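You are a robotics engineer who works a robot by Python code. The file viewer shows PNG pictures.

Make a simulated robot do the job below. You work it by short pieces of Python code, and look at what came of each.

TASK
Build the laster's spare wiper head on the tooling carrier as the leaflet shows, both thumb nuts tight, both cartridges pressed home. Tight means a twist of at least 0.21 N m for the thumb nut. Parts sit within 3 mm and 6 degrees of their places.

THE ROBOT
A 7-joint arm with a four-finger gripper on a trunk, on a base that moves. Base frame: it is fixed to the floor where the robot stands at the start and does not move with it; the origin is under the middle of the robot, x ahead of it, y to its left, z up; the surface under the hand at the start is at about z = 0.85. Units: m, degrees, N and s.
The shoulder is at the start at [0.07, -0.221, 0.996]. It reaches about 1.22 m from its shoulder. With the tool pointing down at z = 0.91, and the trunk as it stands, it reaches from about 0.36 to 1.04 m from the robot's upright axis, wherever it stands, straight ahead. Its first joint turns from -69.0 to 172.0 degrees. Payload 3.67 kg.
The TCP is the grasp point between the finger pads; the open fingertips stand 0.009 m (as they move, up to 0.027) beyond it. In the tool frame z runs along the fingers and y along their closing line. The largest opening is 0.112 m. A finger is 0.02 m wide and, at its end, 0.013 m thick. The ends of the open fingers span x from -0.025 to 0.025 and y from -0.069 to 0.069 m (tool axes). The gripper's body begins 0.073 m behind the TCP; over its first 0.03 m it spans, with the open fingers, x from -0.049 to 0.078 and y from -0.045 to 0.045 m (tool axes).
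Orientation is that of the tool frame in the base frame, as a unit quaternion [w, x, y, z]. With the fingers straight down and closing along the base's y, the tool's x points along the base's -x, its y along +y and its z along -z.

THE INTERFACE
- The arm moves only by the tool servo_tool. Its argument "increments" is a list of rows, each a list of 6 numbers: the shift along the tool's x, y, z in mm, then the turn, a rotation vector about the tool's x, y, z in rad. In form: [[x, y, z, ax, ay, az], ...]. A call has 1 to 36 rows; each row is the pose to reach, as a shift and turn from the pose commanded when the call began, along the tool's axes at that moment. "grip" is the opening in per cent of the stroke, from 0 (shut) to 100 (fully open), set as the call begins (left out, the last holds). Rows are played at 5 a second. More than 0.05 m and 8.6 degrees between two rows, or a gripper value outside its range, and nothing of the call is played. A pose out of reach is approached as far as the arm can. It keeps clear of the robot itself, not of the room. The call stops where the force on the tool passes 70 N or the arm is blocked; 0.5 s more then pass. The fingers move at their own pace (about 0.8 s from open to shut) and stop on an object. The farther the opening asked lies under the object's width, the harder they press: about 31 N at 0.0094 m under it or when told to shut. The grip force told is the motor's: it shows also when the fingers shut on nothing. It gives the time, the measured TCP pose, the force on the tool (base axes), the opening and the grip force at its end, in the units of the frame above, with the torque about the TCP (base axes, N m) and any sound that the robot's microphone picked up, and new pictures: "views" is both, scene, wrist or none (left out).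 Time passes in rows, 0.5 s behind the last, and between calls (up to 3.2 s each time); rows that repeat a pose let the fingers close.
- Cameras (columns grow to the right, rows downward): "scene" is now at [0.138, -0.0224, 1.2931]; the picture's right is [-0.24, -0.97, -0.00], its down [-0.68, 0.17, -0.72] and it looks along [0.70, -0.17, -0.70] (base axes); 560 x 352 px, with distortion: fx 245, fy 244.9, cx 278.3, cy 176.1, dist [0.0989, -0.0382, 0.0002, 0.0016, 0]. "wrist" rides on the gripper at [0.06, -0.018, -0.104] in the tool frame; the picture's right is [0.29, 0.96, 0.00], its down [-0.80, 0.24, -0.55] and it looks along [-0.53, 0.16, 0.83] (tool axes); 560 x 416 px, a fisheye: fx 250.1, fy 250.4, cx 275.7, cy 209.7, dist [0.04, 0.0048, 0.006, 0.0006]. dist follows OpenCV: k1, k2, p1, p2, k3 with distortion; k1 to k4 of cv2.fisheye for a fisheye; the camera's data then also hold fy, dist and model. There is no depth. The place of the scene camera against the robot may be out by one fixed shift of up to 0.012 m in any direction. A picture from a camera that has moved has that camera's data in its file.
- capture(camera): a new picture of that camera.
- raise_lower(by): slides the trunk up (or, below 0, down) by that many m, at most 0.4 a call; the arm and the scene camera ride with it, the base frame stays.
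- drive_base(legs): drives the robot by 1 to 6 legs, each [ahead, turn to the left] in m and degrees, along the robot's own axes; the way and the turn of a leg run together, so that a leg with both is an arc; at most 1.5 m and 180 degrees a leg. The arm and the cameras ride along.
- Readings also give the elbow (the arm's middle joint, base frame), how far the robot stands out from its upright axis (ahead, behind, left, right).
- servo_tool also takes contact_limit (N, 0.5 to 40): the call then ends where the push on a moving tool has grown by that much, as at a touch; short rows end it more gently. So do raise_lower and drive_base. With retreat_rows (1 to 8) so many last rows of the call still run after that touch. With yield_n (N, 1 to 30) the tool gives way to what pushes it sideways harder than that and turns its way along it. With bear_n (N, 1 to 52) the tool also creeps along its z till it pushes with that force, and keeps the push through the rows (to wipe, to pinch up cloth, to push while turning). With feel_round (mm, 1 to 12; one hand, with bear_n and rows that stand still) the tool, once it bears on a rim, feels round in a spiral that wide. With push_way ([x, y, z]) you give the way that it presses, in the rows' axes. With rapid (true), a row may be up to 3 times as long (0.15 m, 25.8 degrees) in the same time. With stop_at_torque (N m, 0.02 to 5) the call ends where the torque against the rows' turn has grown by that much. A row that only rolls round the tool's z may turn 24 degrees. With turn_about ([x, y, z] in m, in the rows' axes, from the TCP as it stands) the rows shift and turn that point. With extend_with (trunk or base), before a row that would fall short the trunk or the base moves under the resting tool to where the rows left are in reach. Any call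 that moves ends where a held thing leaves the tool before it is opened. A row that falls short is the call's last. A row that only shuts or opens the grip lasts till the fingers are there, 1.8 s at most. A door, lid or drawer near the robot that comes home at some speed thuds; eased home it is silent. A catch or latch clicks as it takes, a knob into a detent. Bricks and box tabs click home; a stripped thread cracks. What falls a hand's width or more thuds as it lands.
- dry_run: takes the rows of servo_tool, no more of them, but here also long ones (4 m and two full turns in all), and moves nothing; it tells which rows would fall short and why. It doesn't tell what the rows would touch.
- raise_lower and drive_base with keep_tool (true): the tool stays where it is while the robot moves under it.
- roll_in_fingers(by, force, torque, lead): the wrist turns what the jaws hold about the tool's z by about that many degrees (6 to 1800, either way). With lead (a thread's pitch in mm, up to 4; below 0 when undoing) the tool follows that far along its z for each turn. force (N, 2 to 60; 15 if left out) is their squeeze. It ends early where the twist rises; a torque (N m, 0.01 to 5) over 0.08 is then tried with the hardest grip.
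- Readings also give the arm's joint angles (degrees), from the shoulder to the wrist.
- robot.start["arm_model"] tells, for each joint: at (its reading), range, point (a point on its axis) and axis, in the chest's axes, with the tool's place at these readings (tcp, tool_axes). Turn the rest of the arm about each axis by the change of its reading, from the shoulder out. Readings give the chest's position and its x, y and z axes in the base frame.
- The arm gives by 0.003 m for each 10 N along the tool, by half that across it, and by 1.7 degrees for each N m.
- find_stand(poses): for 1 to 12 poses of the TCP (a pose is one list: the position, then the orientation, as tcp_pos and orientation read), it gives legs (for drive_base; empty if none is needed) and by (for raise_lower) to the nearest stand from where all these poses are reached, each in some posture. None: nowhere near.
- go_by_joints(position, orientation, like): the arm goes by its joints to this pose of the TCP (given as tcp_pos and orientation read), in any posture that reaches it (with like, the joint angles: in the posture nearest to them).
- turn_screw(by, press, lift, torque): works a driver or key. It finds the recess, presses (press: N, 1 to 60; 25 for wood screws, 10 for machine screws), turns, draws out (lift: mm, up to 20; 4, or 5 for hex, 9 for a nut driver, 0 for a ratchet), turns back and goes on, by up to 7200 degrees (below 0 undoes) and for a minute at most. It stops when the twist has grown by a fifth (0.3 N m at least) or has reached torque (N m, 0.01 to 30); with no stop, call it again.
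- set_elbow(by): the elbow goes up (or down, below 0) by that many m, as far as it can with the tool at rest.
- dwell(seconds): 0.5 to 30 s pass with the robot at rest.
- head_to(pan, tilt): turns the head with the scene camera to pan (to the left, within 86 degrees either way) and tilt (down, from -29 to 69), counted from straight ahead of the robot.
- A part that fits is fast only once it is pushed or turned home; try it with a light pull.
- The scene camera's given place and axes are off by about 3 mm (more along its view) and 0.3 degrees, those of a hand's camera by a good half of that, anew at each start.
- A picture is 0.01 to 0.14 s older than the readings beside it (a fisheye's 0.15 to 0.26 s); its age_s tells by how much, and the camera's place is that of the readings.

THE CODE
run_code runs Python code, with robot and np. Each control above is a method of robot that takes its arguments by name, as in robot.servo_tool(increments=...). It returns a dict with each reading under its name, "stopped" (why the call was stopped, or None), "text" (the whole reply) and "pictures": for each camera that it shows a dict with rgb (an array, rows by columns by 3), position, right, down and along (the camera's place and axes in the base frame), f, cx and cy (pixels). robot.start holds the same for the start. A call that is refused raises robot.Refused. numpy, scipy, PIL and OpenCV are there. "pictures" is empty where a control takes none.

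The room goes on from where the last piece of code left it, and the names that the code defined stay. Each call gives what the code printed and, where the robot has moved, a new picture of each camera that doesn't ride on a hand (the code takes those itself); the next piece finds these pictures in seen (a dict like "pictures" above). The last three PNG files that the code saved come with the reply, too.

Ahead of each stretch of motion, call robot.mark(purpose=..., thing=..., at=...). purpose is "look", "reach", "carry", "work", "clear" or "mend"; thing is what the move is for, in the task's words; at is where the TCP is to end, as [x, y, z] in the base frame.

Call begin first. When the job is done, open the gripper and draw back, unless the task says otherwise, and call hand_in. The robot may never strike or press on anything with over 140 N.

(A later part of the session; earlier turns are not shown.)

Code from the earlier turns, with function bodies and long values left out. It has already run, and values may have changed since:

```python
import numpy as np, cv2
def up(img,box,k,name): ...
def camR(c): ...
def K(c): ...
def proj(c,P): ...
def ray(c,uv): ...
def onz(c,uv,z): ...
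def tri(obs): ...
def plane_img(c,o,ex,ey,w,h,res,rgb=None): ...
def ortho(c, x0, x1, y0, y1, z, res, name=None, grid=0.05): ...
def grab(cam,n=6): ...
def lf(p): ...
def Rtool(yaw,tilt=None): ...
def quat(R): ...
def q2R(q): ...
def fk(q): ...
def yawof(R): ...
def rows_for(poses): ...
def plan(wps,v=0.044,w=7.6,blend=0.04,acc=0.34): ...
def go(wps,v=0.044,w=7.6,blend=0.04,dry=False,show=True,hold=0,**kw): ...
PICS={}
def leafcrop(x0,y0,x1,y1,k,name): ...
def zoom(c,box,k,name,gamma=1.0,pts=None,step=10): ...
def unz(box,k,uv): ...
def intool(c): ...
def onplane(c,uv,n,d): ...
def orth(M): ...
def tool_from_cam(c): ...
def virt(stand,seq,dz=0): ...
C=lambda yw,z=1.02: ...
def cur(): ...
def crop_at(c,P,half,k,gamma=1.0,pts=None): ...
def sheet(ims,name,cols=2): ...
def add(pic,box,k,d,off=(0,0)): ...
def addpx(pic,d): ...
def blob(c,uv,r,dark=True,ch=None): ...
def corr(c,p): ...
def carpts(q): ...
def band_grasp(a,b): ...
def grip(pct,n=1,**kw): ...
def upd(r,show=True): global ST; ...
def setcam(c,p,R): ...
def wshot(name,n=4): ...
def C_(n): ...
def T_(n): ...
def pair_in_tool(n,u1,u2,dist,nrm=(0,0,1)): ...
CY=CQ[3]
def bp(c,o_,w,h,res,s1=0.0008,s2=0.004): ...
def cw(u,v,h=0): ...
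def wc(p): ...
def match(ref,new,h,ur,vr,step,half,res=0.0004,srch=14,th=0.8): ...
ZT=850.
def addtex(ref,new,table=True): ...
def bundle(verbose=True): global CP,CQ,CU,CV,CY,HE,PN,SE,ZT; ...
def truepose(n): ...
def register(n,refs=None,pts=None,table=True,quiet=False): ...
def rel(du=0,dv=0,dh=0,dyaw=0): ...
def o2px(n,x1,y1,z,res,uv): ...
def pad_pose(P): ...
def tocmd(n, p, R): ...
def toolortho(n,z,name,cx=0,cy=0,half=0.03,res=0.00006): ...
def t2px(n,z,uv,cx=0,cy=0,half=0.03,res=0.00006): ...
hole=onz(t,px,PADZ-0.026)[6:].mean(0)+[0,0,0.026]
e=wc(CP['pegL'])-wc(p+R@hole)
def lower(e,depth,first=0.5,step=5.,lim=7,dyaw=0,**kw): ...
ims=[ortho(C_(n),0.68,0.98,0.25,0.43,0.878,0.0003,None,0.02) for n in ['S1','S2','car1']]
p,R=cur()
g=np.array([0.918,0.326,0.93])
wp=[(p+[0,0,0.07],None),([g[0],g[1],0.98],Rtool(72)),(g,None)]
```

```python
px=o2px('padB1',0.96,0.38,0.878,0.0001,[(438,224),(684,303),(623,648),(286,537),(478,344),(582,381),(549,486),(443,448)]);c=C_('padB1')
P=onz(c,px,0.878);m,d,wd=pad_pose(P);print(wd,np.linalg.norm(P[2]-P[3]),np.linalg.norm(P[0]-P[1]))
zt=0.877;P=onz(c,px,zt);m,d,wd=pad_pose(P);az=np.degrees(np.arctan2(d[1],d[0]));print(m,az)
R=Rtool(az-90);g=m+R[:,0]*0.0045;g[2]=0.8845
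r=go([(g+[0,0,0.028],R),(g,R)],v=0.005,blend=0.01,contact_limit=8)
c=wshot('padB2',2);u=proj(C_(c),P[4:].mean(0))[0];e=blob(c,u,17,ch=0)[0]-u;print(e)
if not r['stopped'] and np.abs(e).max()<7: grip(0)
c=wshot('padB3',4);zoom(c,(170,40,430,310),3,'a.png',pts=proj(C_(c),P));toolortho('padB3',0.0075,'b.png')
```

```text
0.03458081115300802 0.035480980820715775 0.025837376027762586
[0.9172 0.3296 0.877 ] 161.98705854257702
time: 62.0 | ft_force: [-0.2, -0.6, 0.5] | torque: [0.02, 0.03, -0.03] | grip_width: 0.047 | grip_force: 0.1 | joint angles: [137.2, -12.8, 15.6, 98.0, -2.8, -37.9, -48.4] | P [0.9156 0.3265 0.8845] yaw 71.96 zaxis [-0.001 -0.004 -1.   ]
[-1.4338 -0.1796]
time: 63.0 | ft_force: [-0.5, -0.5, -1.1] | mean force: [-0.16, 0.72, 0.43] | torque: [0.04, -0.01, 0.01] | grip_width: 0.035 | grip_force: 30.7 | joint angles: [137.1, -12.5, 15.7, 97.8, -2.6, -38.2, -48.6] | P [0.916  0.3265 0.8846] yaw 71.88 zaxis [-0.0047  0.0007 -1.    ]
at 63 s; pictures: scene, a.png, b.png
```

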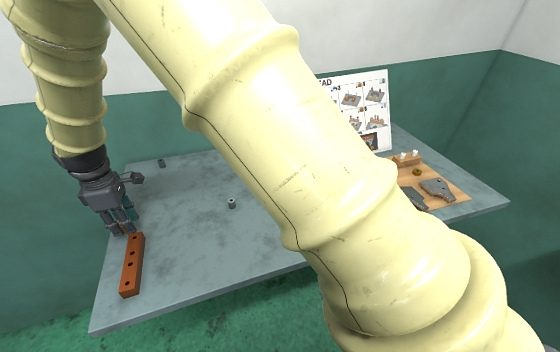

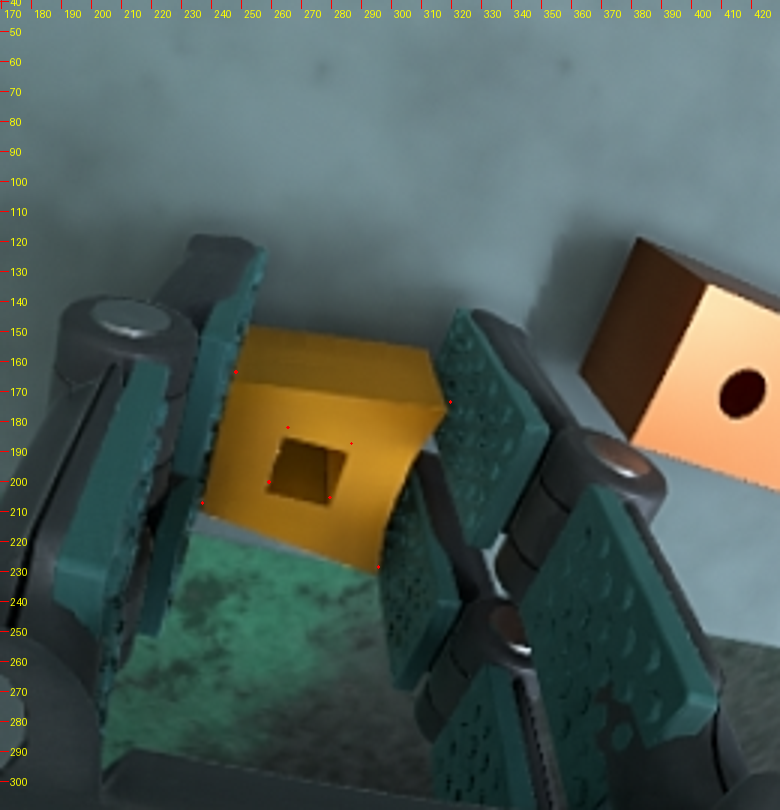

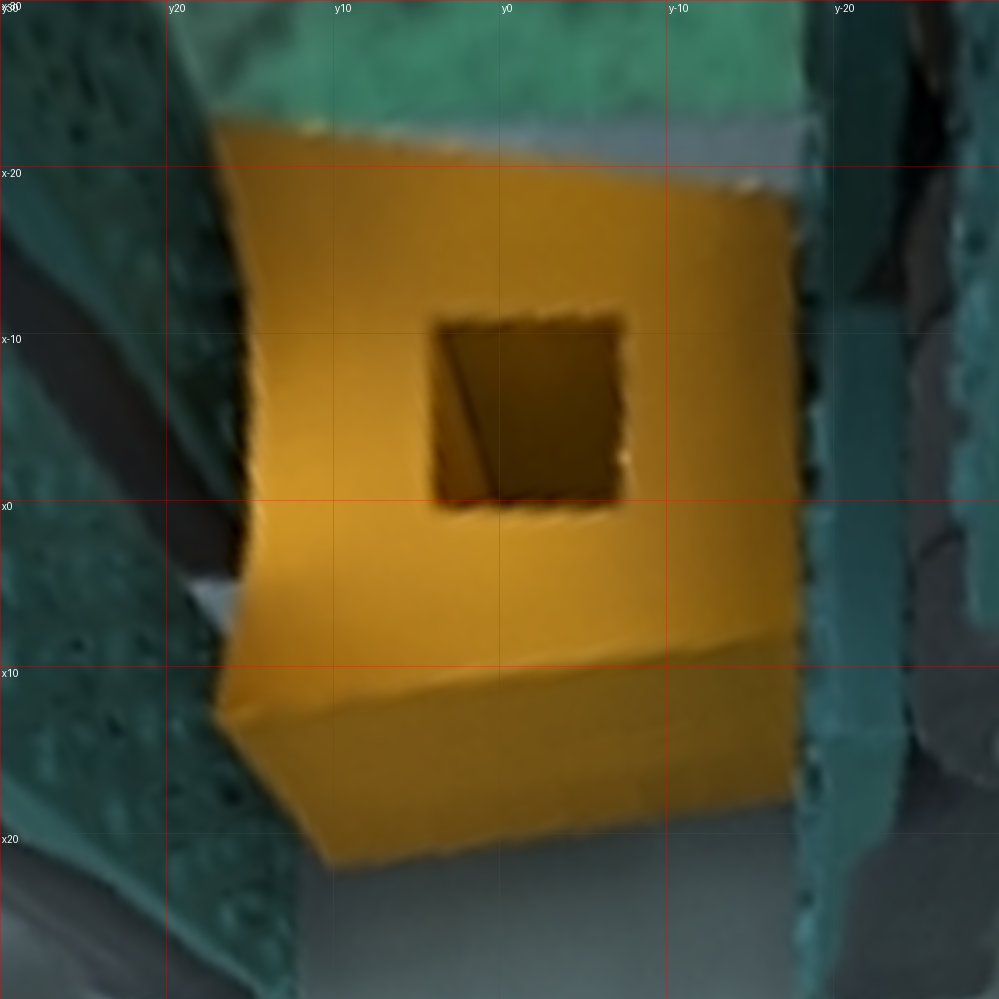

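```python
hole=np.array([-0.00495,-0.0018,0.0333]);R=Rtool(CY);tg=CP['pegR']+[0,0,0.005]-R@hole
robot.mark(purpose='carry',thing='second yellow side pad',at=[tg[0],tg[1],0.905])
p,_=cur()
go([([p[0],p[1],0.975],None),([tg[0],tg[1],0.99],R),(tg,R)],v=0.038,blend=0.03)
c=wshot('padB4',6);p,R=register('padB4',refs=['car2','car1','padA4']);e=wc(CP['pegR'])-wc(p+R@hole);print(e)
zoom(c,(130,0,480,310),3,'a.png',0.8,pts=proj(C_('padB4'),list(CP.values())));toolortho('padB4',0.0075,'b.png')
```

```text
time: 68.2 | ft_force: [-0.4, 0.4, -0.1] | torque: [0.0, 0.0, 0.0] | grip_width: 0.035 | grip_force: 30.7 | joint angles: [161.5, 12.0, -39.5, 136.6, 7.6, -21.9, -30.8] | P [ 0.5915 -0.2112  0.931 ] yaw -15.76 zaxis [-0.0021  0.0024 -1.    ]
reg padB4 219 rms 0.09 true-read [ 0.74 -0.62 -0.41] tcp uvh [ 54.16 -59.79  58.93] yaw -15.79 z [-0.002   0.0018 -1.    ]
[-2.9758 -1.1764 -3.3174]
at 68 s; pictures: scene, a.png, b.png
```

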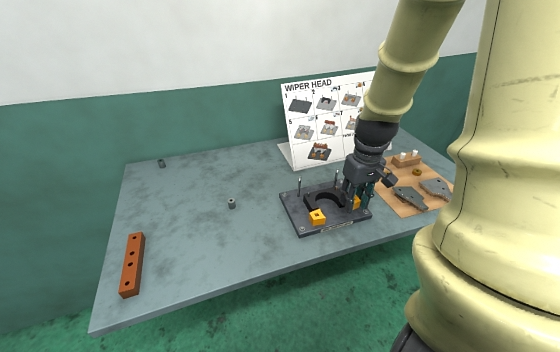

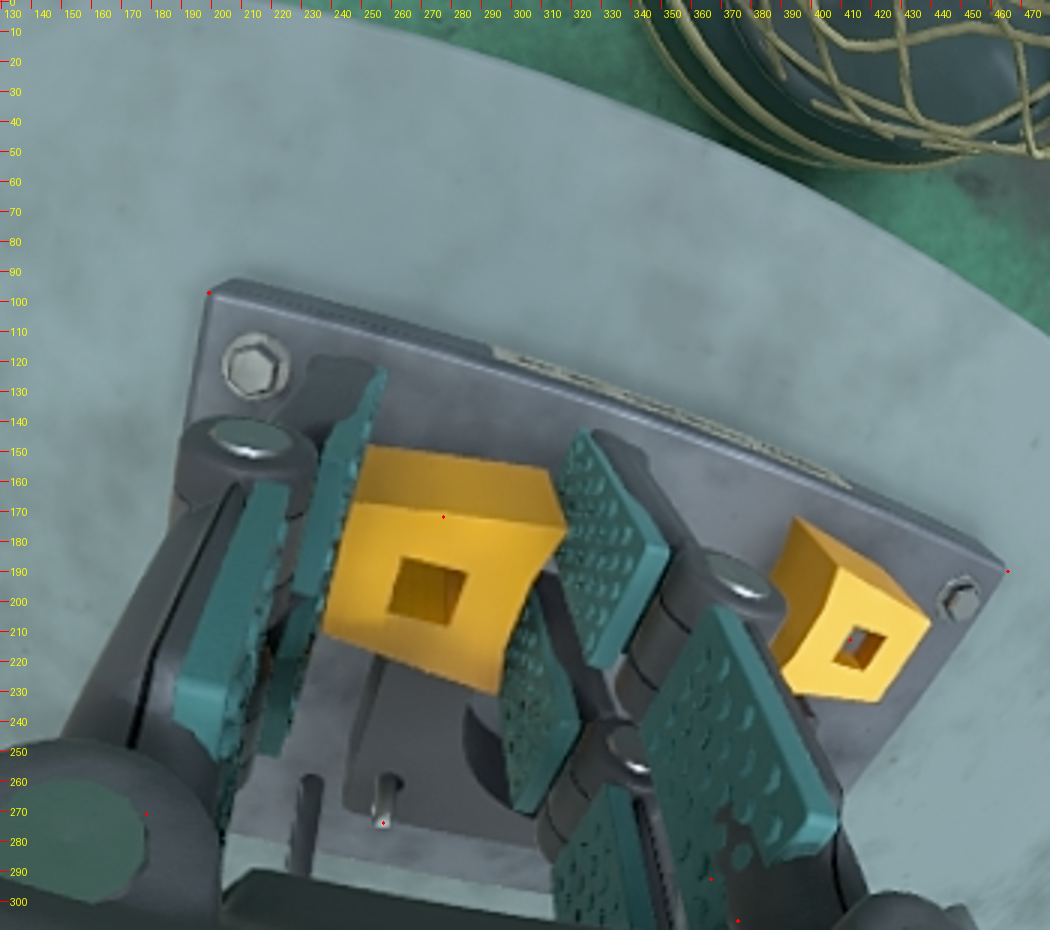

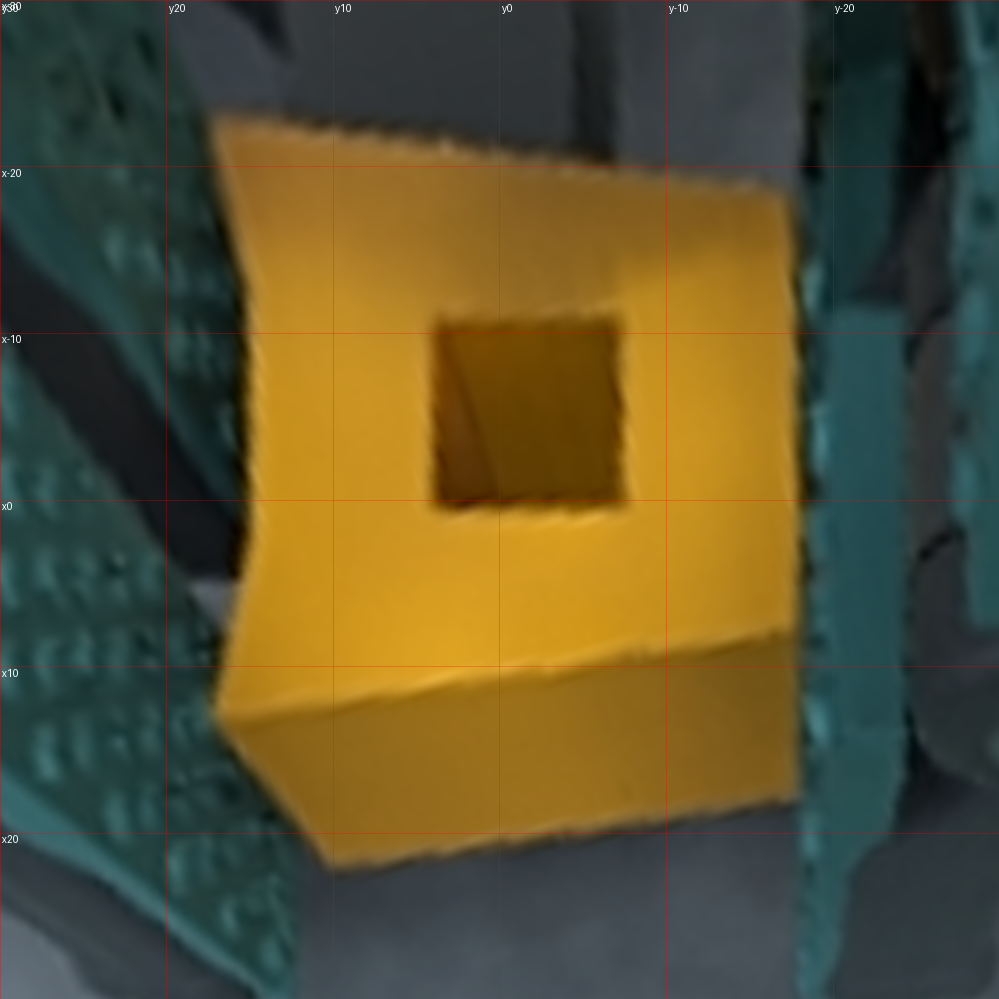

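```python
r=lower(e,-e[2]+CQ[14]+0.8,first=1)
wshot('padB5',4);p,R=register('padB5',refs=['car2','padA4','padB4']);print(wc(p+R@hole))
zoom(PICS['padB5'],(130,0,480,310),3,'a.png',0.8)
```

```text
time: 70.3 | ft_force: [0.4, -0.4, 2.2] | torque: [-0.03, 0.0, 0.0] | grip_width: 0.035 | grip_force: 30.8 | joint angles: [159.0, 14.3, -38.4, 137.0, 7.8, -18.1, -30.7] | P [ 0.593  -0.2081  0.9047] yaw -15.67 zaxis [-0.0001  0.002  -1.    ]
reg padB5 238 rms 0.09 true-read [-0.18 -0.94  0.05] tcp uvh [ 51.3  -59.95  33.05] yaw -15.78 z [-0.0019  0.0022 -1.    ]
[ 53.0402 -55.0737  -0.2637]
at 70 s; pictures: scene, a.png
```

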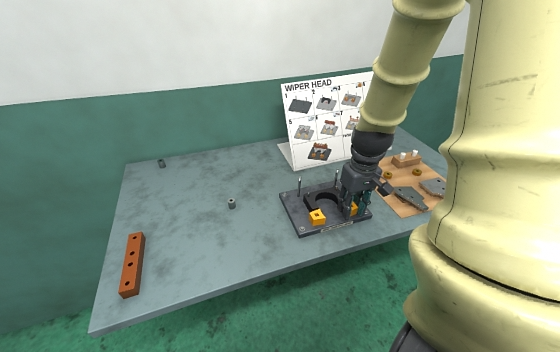

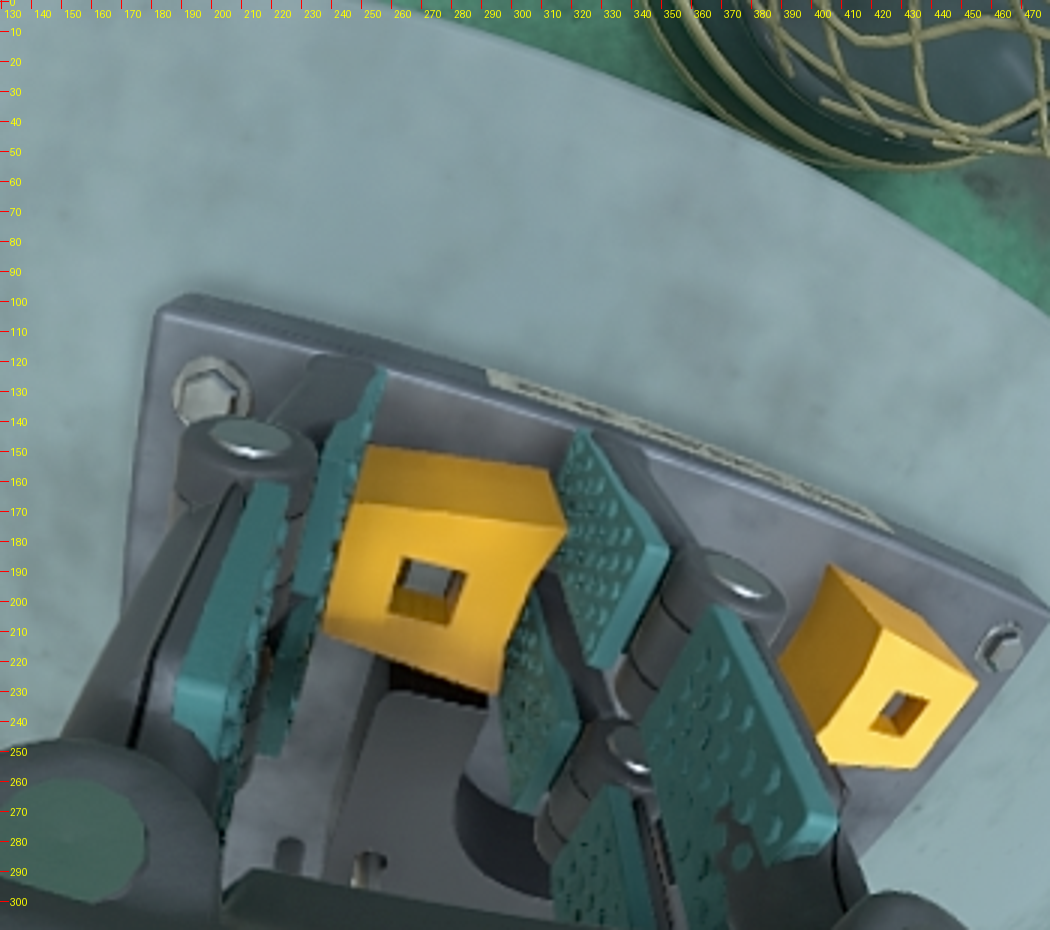

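```python
p,R=cur();Rg=Rtool(CY);g=np.array([0.824,0.056,0.93])-Rg[:,0]*0.014
robot.mark(purpose='clear',thing='second yellow side pad',at=list(p+[0,0,0.09]))
grip(42)
robot.mark(purpose='reach',thing='spacer',at=[g[0],g[1],0.888])
go([(p+[0,0,0.1],None),([g[0]-0.03,g[1]-0.03,1.005],Rg),(g,None)],v=0.04,blend=0.03)
c=wshot('spA1',6);register('spA1',refs=['car1']);zoom(c,(170,40,430,310),3,'a.png');ortho(C_('spA1'),0.80,0.85,0.03,0.08,0.88,0.00006,'b.png',0.01)
```

```text
time: 70.8 | ft_force: [0.1, -0.6, -0.1] | mean force: [-0.24, -0.4, 0.66] | torque: [0.02, -0.01, -0.03] | grip_width: 0.0473 | grip_force: 0.1 | joint angles: [159.0, 14.4, -38.4, 136.9, 7.7, -18.2, -30.7] | P [ 0.5932 -0.2085  0.9042] yaw -15.67 zaxis [-0.0003  0.0036 -1.    ]
time: 74.2 | ft_force: [0.3, 0.0, -0.9] | torque: [0.01, 0.03, 0.01] | grip_width: 0.0473 | grip_force: 0.1 | joint angles: [147.5, -10.3, -10.6, 117.2, 25.9, -34.5, -8.1] | P [0.837  0.055  0.9316] yaw -15.70 zaxis [-0.0002 -0.0006 -1.    ]
reg spA1 68 rms 0.12 true-read [-1.31 -2.66  2.67] tcp uvh [-266.49  102.2    62.63] yaw -15.76 z [-0.001  -0.0011 -1.    ]
at 74 s; pictures: scene, a.png, b.png
```

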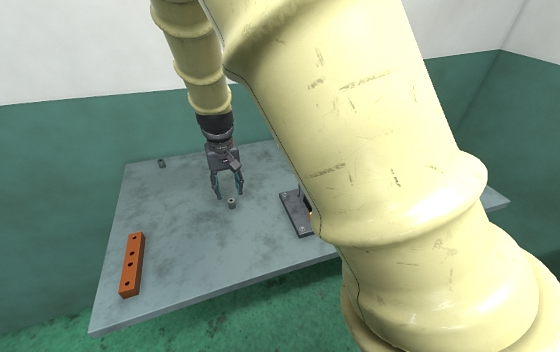

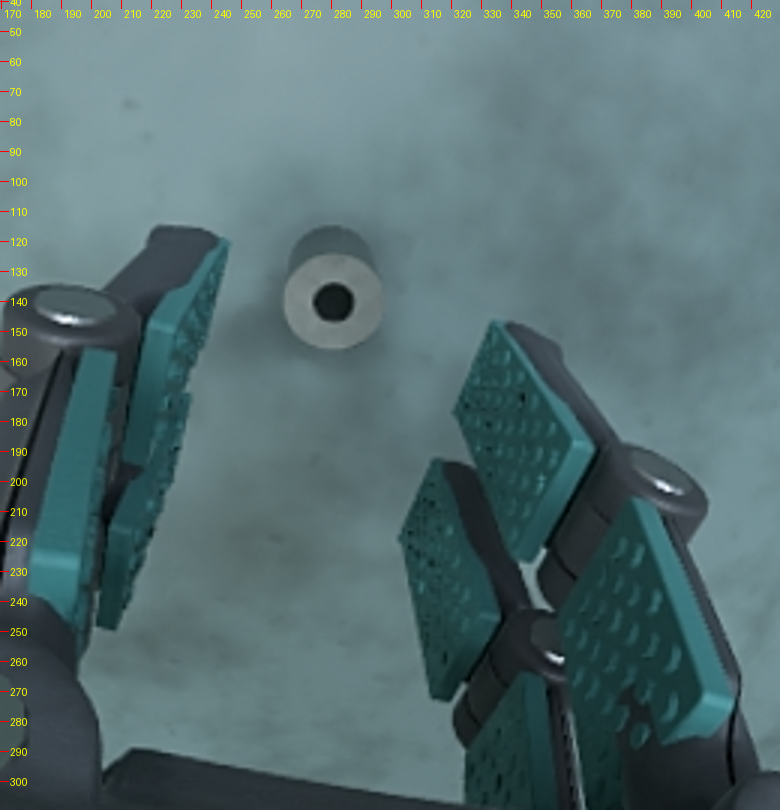

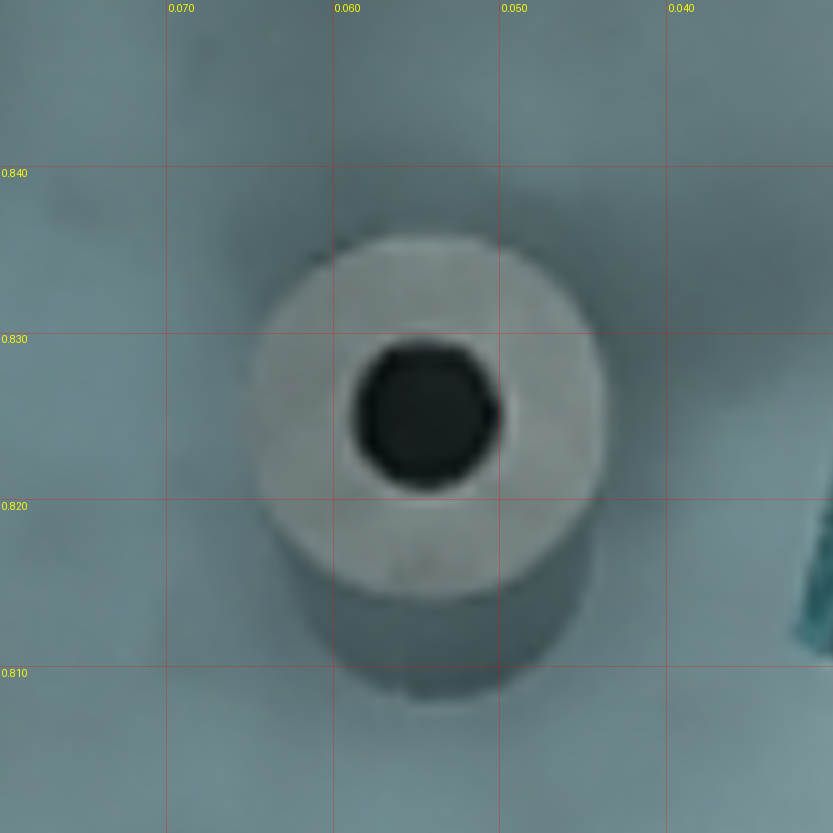

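```python
c=C_('spA1');m=onz(c,blob(c,(280.5,140),11)[1],0.88).mean(0);print(m)
g=m-Rg[:,0]*0.0145;g[2]=0.8865
r=go([tocmd('spA1',g+[0,0,0.028],Rg),tocmd('spA1',g,Rg)],v=0.005,blend=0.01,contact_limit=8,grip=32)
c=wshot('spA2',4);p,R=register('spA2',refs=['spA1']);u=proj(C_('spA2'),m)[0];e=blob(c,u,13)[0]-u;print(e,R.T@(m-p))
if not r['stopped'] and np.abs(e).max()<4 and abs((R.T@(m-p))[1])<0.003: grip(0)
c=wshot('spA3',4);p,R=register('spA3',refs=['spA1']);SPZ=p[2]-ZT/1000;print(SPZ);zoom(c,(170,40,430,310),3,'a.png');toolortho('spA3',SPZ-0.028,'b.png',cx=0.015,half=0.025,res=0.00005)
```

```text
[0.8251 0.0545 0.88  ]
time: 76.9 | ft_force: [0.1, 0.3, 0.1] | torque: [0.02, 0.01, 0.02] | grip_width: 0.036 | grip_force: 0.1 | joint angles: [142.9, -8.7, -9.7, 116.8, 26.4, -29.7, -8.7] | P [0.8402 0.0528 0.8831] yaw -15.72 zaxis [ 0.0003  0.0006 -1.    ]
reg spA2 81 rms 0.11 true-read [ 0.44 -1.6   1.16] tcp uvh [-266.72  107.33   12.59] yaw -15.76 z [ 0.0008 -0.0001 -1.    ]
[-0.1372 -0.2387] [ 0.0159 -0.001   0.0043]
time: 77.5 | ft_force: [-0.2, -0.2, -0.4] | mean force: [0.41, 0.4, -0.07] | torque: [0.0, -0.01, 0.03] | grip_width: 0.0221 | grip_force: 31.0 | joint angles: [142.9, -8.8, -9.7, 116.8, 26.6, -29.7, -8.3] | P [0.8413 0.0528 0.883 ] yaw -16.26 zaxis [-0.0015 -0.0011 -1.    ]
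reg spA3 77 rms 0.13 true-read [-0.61 -2.06 -0.08] tcp uvh [-266.31  107.43   11.26] yaw -16.26 z [-0.0009 -0.0013 -1.    ]
0.031111808903747318
at 78 s; pictures: scene, a.png, b.png
```

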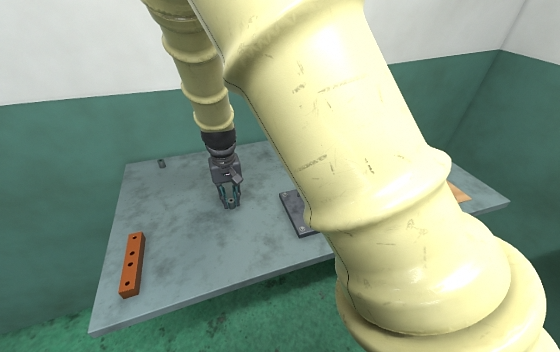

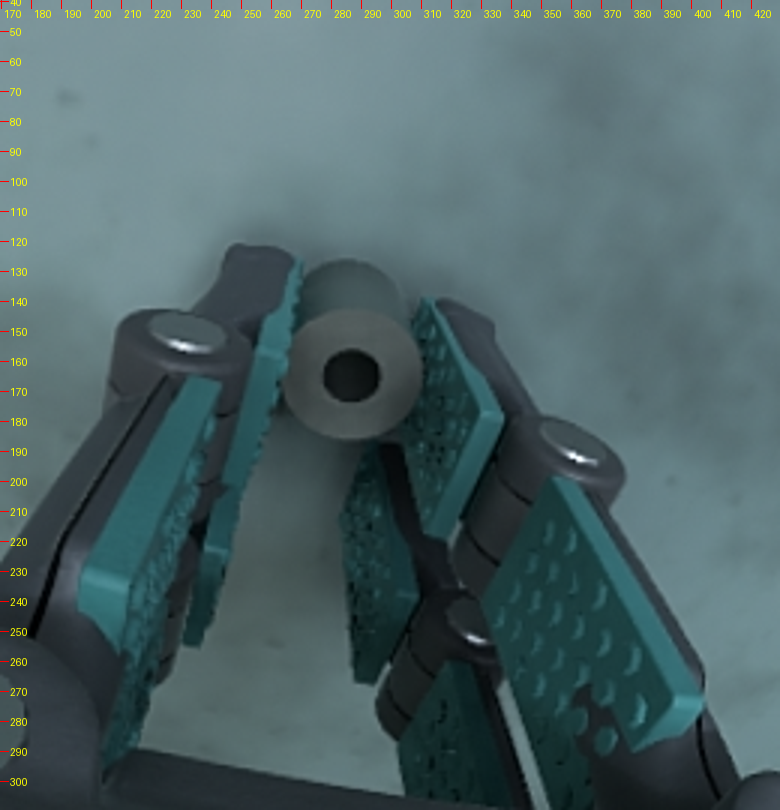

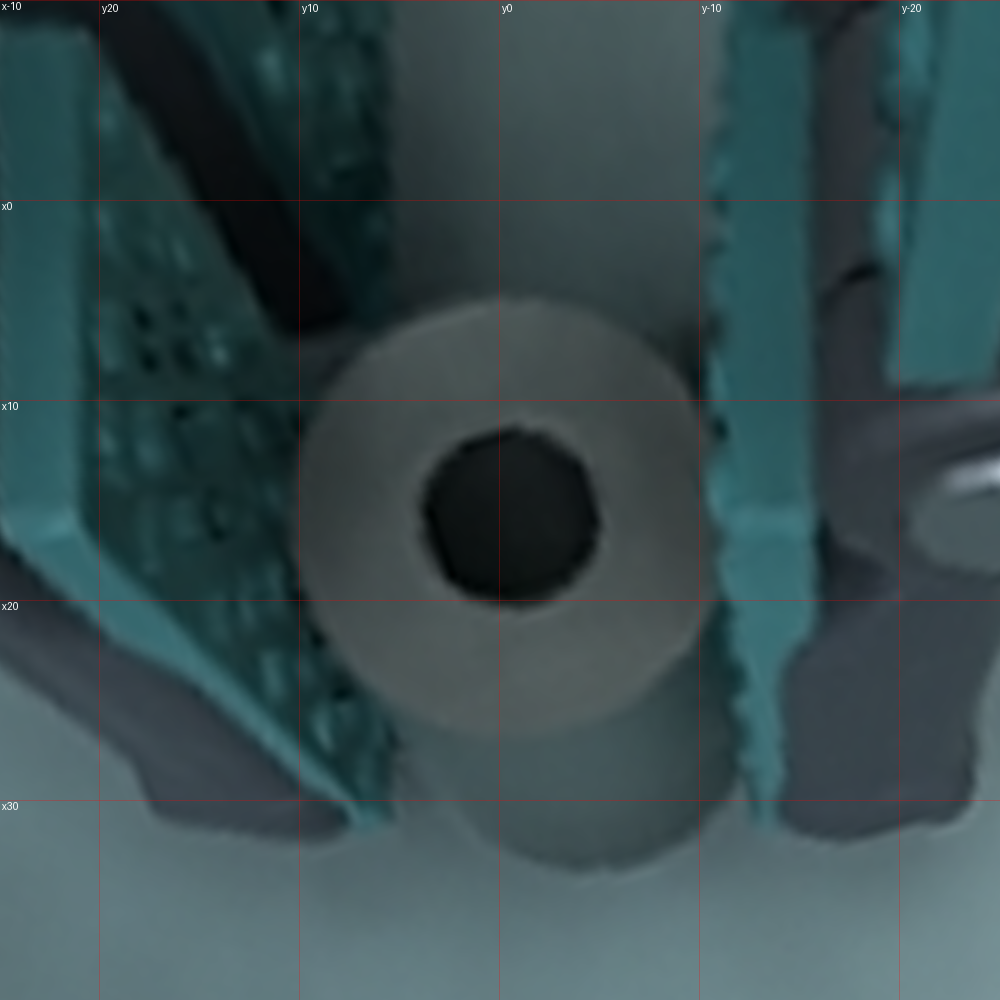

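```python
hole=np.array([0.01585,-0.00055,0.0311]);R=Rtool(CY);tg=CP['studR']+[0,0,0.008]-R@hole
robot.mark(purpose='carry',thing='spacer',at=[tg[0],tg[1],0.903])
p,_=cur()
go([([p[0],p[1],1.005],None),([tg[0],tg[1],1.01],R),(tg,R)],v=0.036,blend=0.035)
c=wshot('spA4',6);p,R=register('spA4',refs=['car2','car1','band9']);e=wc(CP['studR'])-wc(p+R@hole);print(e)
bundle()
p,R=truepose('spA4');e=wc(CP['studR'])-wc(p+R@hole);print(e)
zoom(c,(130,0,480,310),4,'a.png',0.8,pts=proj(C_('spA4'),list(CP.values())));toolortho('spA4',SPZ-0.028,'b.png',cx=0.015,half=0.025,res=0.00005)
```

```text
time: 81.2 | ft_force: [-0.2, -0.6, -0.2] | torque: [-0.06, -0.01, -0.03] | grip_width: 0.0221 | grip_force: 30.7 | joint angles: [157.6, 10.4, -36.6, 119.9, 9.1, -36.2, -27.5] | P [ 0.7098 -0.2551  0.9882] yaw -15.82 zaxis [ 0.0014 -0.0017 -1.    ]
reg spA4 432 rms 0.15 true-read [-0.05 -1.5   0.61] tcp uvh [ 65.11  65.52 117.11] yaw -15.91 z [ 0.0007 -0.0013 -1.    ]
[-3.5838  0.1617 -6.321 ]
HE [-1.2462  0.5442  2.3858 -0.1515 -0.0127  0.0558] [0.1506 0.5347 1.0741 0.0379 0.051  0.0609] 
SE [-3.4697  1.6169  5.5777  0.0546  0.1063  0.0591] 
CQ [ 664.83 -175.07  870.79  -15.86  113.8    83.84   62.15   49.94   79.72   46.09   15.85   41.     53.11  -56.19   22.26] ZT 850.7222139555959 
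 sd [0.51 0.32 1.16 0.08 0.35 0.33 0.13 0.33 0.38 0.1  0.32 0.19 0.12 0.34 0.24] fing [57.3058  8.0187 31.474  23.6631 25.1764  5.131 ]
S0 [ 0.3  -0.16  0.33  0.04  0.04  0.01] {'cBL': [-0.0, 0.0], 'cBR': [0.1, 0.1], 'cFL': [0.1, 0.1], 'cFR': [-0.1, -0.3], 'studL': [0.0, -0.2], 'studR': [0.1, 0.1], 'dowL': [0.0, 0.1], 'dowR': [-0.2, -0.1], 'pegL': [0.3, 0.1], 'pegR': [-0.2, 0.0]}
S1 [-0.4   0.21 -0.19 -0.03 -0.03 -0.01] {'cBL': [0.1, -0.4], 'cBR': [0.5, -0.1], 'cFL': [-0.2, -1.5], 'cFR': [0.5, -0.7], 'studL': [-0.1, -0.1], 'studR': [-0.2, 0.1], 'dowL': [-0.1, 0.2], 'dowR': [0.2, -0.3], 'pegL': [-0.0, 0.2], 'pegR': [0.0, 0.1]}
W0 [ 0.81  0.39 -0.01 -0.08  0.01  0.07] {'cFL': [0.3, 0.2], 'studR': [0.4, 0.8], 'dowR': [0.0, 0.1], 'pegL': [0.2, 0.1], 'pegR': [-0.0, -0.0], 'car20': 0.08, 'car21': 0.09}
band7 [ 0.83 -1.19  1.1  -0.09  0.14  0.02] {'studR': [0.1, -0.1], 'car20': 0.18, 'car21': 0.2, 'car10': 0.26, 'car11': 0.15}
band8 [ 1.43 -0.12 -0.57 -0.04  0.14 -0.03] {'studR': [0.1, -0.1], 'car20': 0.2, 'car21': 0.22, 'car10': 0.25, 'car11': 0.14}
band9 [-0.58 -0.64  0.64 -0.1   0.14  0.08] {'studR': [-0.1, -0.0], 'dowL': [0.2, 0.1], 'dowR': [-0.2, -0.1], 'pegR': [-0.1, 0.1], 'car20': 0.24, 'car21': 0.23, 'car10': 0.24, 'car11': 0.16}
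car1 [ 0.95  1.3  -0.03  0.09  0.01 -0.01] {'cBL': [-0.1, 0.2], 'cBR': [-0.4, -0.0], 'cFL': [-0.2, -0.4], 'studL': [0.2, 0.0], 'studR': [0.2, -0.0], 'dowL': [0.1, 0.1], 'dowR': [-0.0, 0.1], 'pegL': [-0.0, -0.1], 'car20': 0.11, 'car21': 0.1}
car2 [-0.5   0.62 -0.58 -0.05  0.05 -0.09] {'cBL': [0.2, 0.2], 'cFL': [0.3, -0.5], 'cFR': [0.2, 0.2], 'studL': [0.1, -0.4], 'dowL': [0.2, 0.0], 'dowR': [0.1, 0.1], 'pegL': [-0.4, 0.2], 'pegR': [0.1, 0.0]}
padA1 [-0.04 -0.1   1.69  0.01 -0.07  0.02] {'car10': 0.22, 'car11': 0.09, 'W00': 0.28, 'W01': 0.14}
padA3 [-0.49 -0.18  0.27 -0.03 -0.12 -0.11] {'car10': 0.25, 'car11': 0.13, 'padA10': 0.19, 'padA11': 0.1}
padA4 [ 0.48 -0.32 -0.01  0.05 -0.02 -0.05] {'car20': 0.18, 'car21': 0.1, 'car10': 0.16, 'car11': 0.13}
padA5 [ 0.42  0.53  1.39  0.07 -0.02  0.01] {'car20': 0.15, 'car21': 0.11, 'car10': 0.19, 'car11': 0.12}
padA6 [ 0.27 -0.43 -0.39  0.01 -0.02 -0.06] {'car20': 0.21, 'car21': 0.13, 'car10': 0.2, 'car11': 0.15}
padB4 [ 0.14  0.06  0.51 -0.02 -0.01 -0.03] {'car21': 0.09, 'car11': 0.1, 'padA41': 0.07}
padB5 [-0.17 -0.3  -0.3   0.09 -0.01  0.07] {'car21': 0.11, 'padA41': 0.08, 'padB41': 0.08}
spA1 [-0.89  0.51 -2.75  0.07 -0.06  0.02] {'car11': 0.12}
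spA2 [ 0.06  0.84 -0.48 -0.04 -0.05  0.  ] {'spA11': 0.11}
spA3 [-0.47 -0.72 -0.02 -0.03  0.   -0.02] {'spA11': 0.13}
spA4 [-0.65  0.35 -0.67  0.03 -0.    0.07] {'car20': 0.2, 'car21': 0.1, 'car10': 0.17, 'car11': 0.1, 'band90': 0.21}
[-3.7871  0.5357 -7.2827]
at 81 s; pictures: scene, a.png, b.png
```

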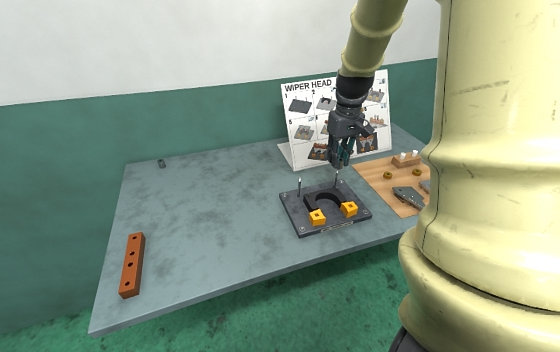

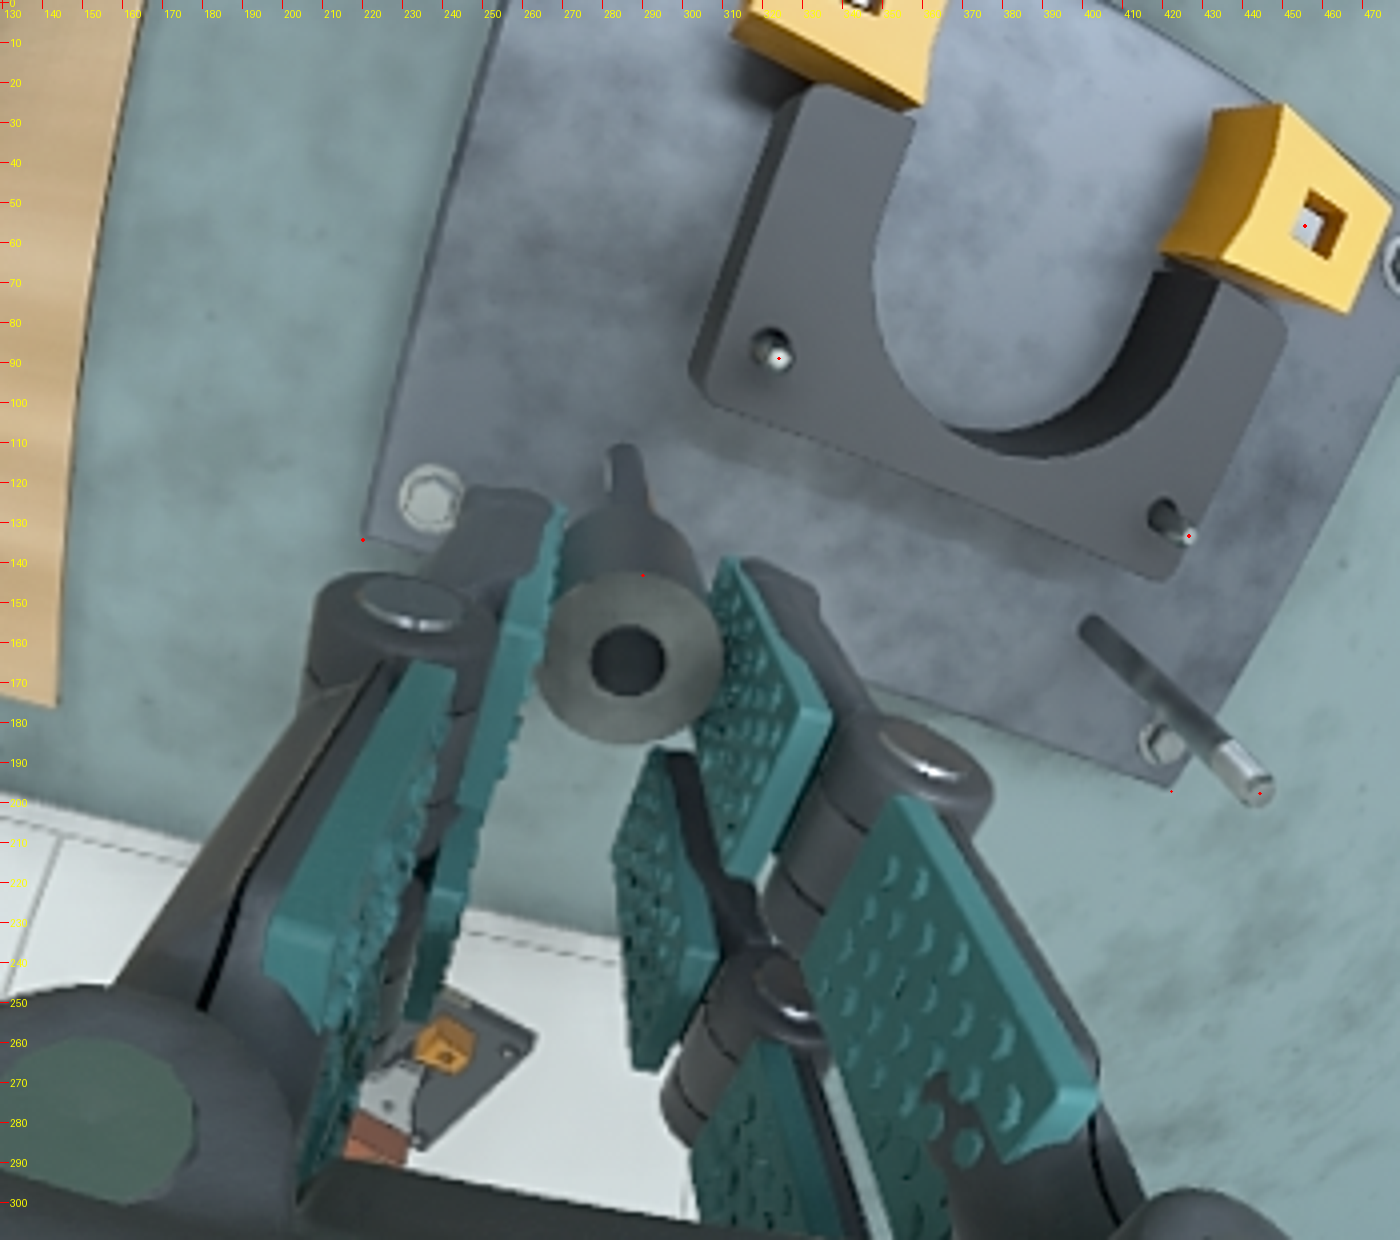

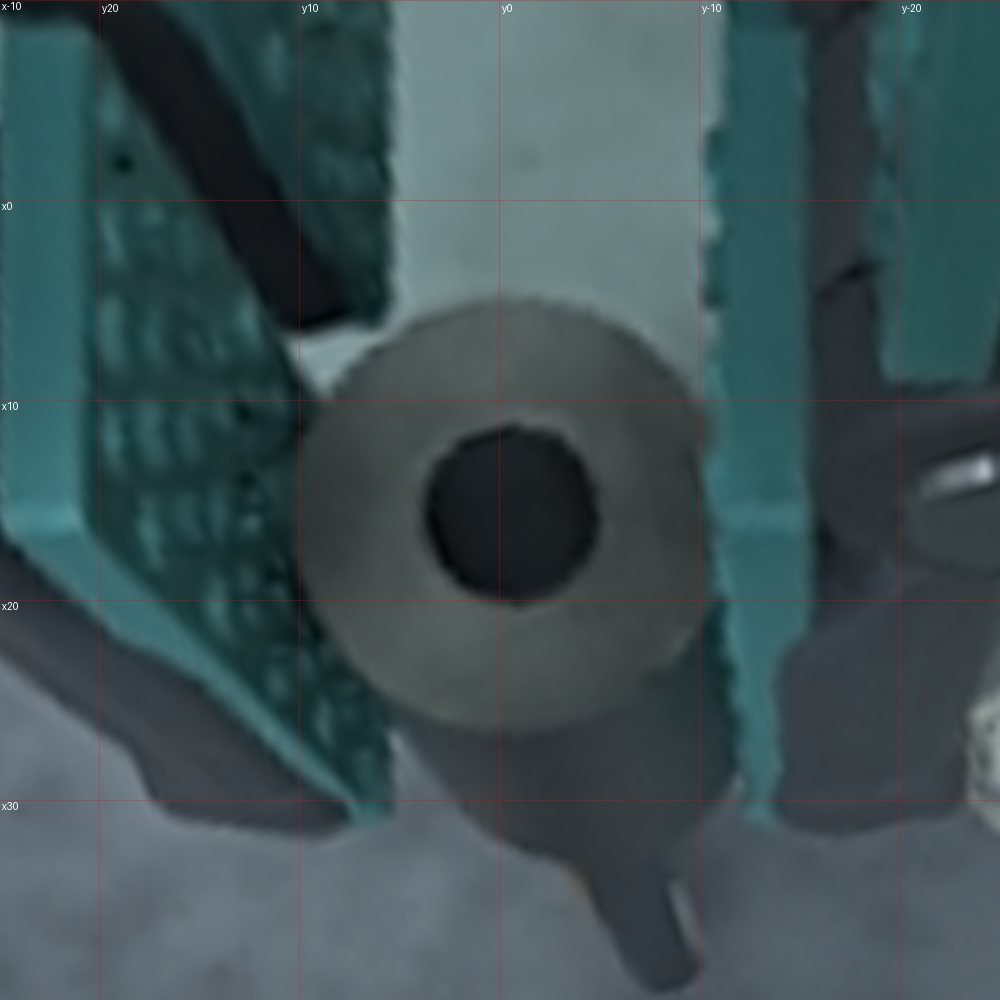

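```python
SPZ=truepose('spA3')[0][2]-ZT/1000
hole=onz(T_('spA4'),blob(PICS['spA4'],(286.5,164.5),13)[1],SPZ-0.028).mean(0)+[0,0,0.028];print(hole)
p,R=truepose('spA4');e=wc(CP['studR'])-wc(p+R@hole);print(e)
go([rel(e[0],e[1],e[2]+2.5)],v=0.008)
wshot('spA5',6);p,R=register('spA5',refs=['spA4']);e=wc(CP['studR'])-wc(p+R@hole);print(e)
```

```text
[ 0.0154 -0.0005  0.032 ]
[-3.7144  0.0712 -6.4202]
time: 81.8 | ft_force: [-0.9, 0.3, -0.3] | torque: [0.0, -0.04, -0.02] | grip_width: 0.0221 | grip_force: 30.7 | joint angles: [157.4, 10.4, -36.3, 120.1, 9.3, -35.8, -27.4] | P [ 0.7113 -0.2525  0.9852] yaw -15.85 zaxis [ 0.0025 -0.002  -1.    ]
reg spA5 458 rms 0.10 true-read [-0.11 -0.53  1.31] tcp uvh [ 62.3   65.92 115.68] yaw -15.92 z [ 0.0031 -0.0021 -1.    ]
[-0.6441 -0.7064 -3.9414]
at 82 s; pictures: scene
```

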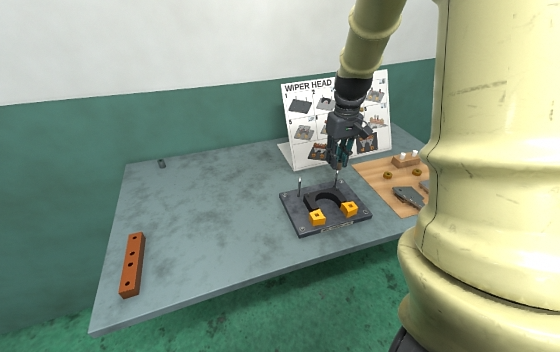

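```python
r=lower(e,-e[2]+CQ[8]+0.8,first=2,lim=6)
wshot('spA6',4);p,R=register('spA6',refs=['spA4','car2']);print(wc(p+R@hole))
zoom(PICS['spA6'],(130,0,480,310),3,'a.png',0.8)
```

```text
time: 83.1 | ft_force: [-0.2, -0.2, -0.2] | torque: [-0.03, -0.01, 0.02] | grip_width: 0.0221 | grip_force: 30.8 | joint angles: [157.2, 10.5, -36.0, 120.2, 9.3, -35.4, -27.2] | stopped in row 4: the force on the tool changed by as much as was asked; the commanded pose now lies on the row's line, as far along as the tool got | P [ 0.7107 -0.2513  0.9828] yaw -15.85 zaxis [ 0.0018 -0.0021 -1.    ]
reg spA6 628 rms 0.11 true-read [ 1.6  -0.04  0.15] tcp uvh [ 60.35  66.45 112.13] yaw -15.92 z [ 0.0023 -0.0014 -1.    ]
[60.8378 51.1472 80.1234]
at 83 s; pictures: scene, a.png
```

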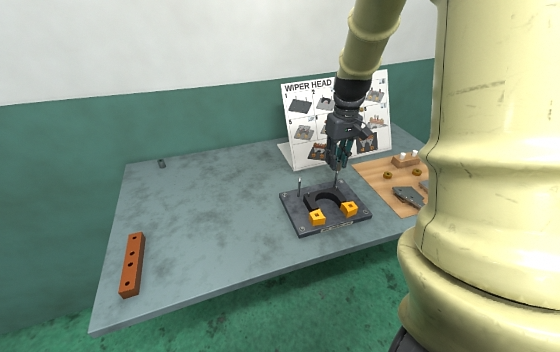

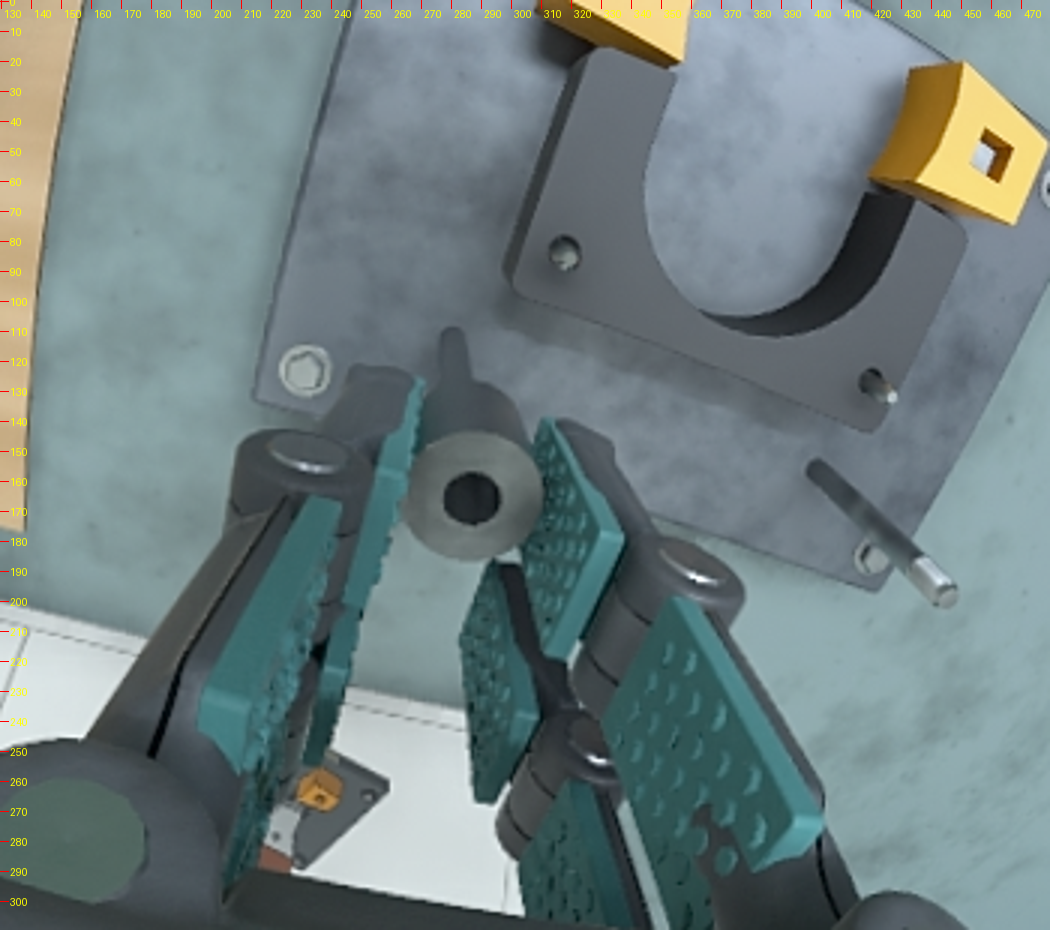

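```python
e=wc(CP['studR'])-wc(p+R@hole)
upd(robot.servo_tool(increments=rows_for([rel(e[0],e[1],0.3)])))
wshot('spA7',4);p,R=register('spA7',refs=['spA4']);e=wc(CP['studR'])-wc(p+R@hole);print(e)
r=upd(robot.servo_tool(increments=[[0]*6]*2,bear_n=6,feel_round=2))
wshot('spA8',4);p,R=register('spA8',refs=['spA4','car2']);print(wc(p+R@hole))
zoom(PICS['spA8'],(130,0,480,310),3,'a.png',0.8)
```

```text
time: 83.7 | ft_force: [-1.1, 0.3, -0.6] | torque: [0.0, 0.02, 0.03] | grip_width: 0.0221 | grip_force: 30.4 | joint angles: [157.4, 10.4, -36.2, 120.4, 9.2, -35.5, -27.3] | P [ 0.7092 -0.2507  0.9835] yaw -15.82 zaxis [ 0.0029 -0.0025 -1.    ]
reg spA7 441 rms 0.11 true-read [ 1.74 -0.34 -0.71] tcp uvh [ 60.45  65.07 112.03] yaw -15.92 z [ 0.0029 -0.002  -1.    ]
[ 1.2096  0.146  -0.296 ]
time: 96.1 | ft_force: [-0.5, 0.1, -0.7] | mean force: [0.32, -0.55, 0.87] | torque: [0.0, -0.04, -0.03] | grip_width: 0.0221 | grip_force: 31.4 | joint angles: [151.3, 15.9, -33.5, 120.9, 9.4, -27.4, -27.8] | the tool went since the first touch: [0.0011, -0.0002, -0.0653] | P [ 0.711  -0.251   0.9033] yaw -15.62 zaxis [ 0.      0.0112 -0.9999]
reg spA8 228 rms 0.21 true-read [-0.1  -0.97 -0.12] tcp uvh [61.37 65.32 32.38] yaw -15.71 z [ 0.0004  0.0096 -1.    ]
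[61.5834 49.8638  0.4458]
at 96 s; pictures: scene, a.png
```

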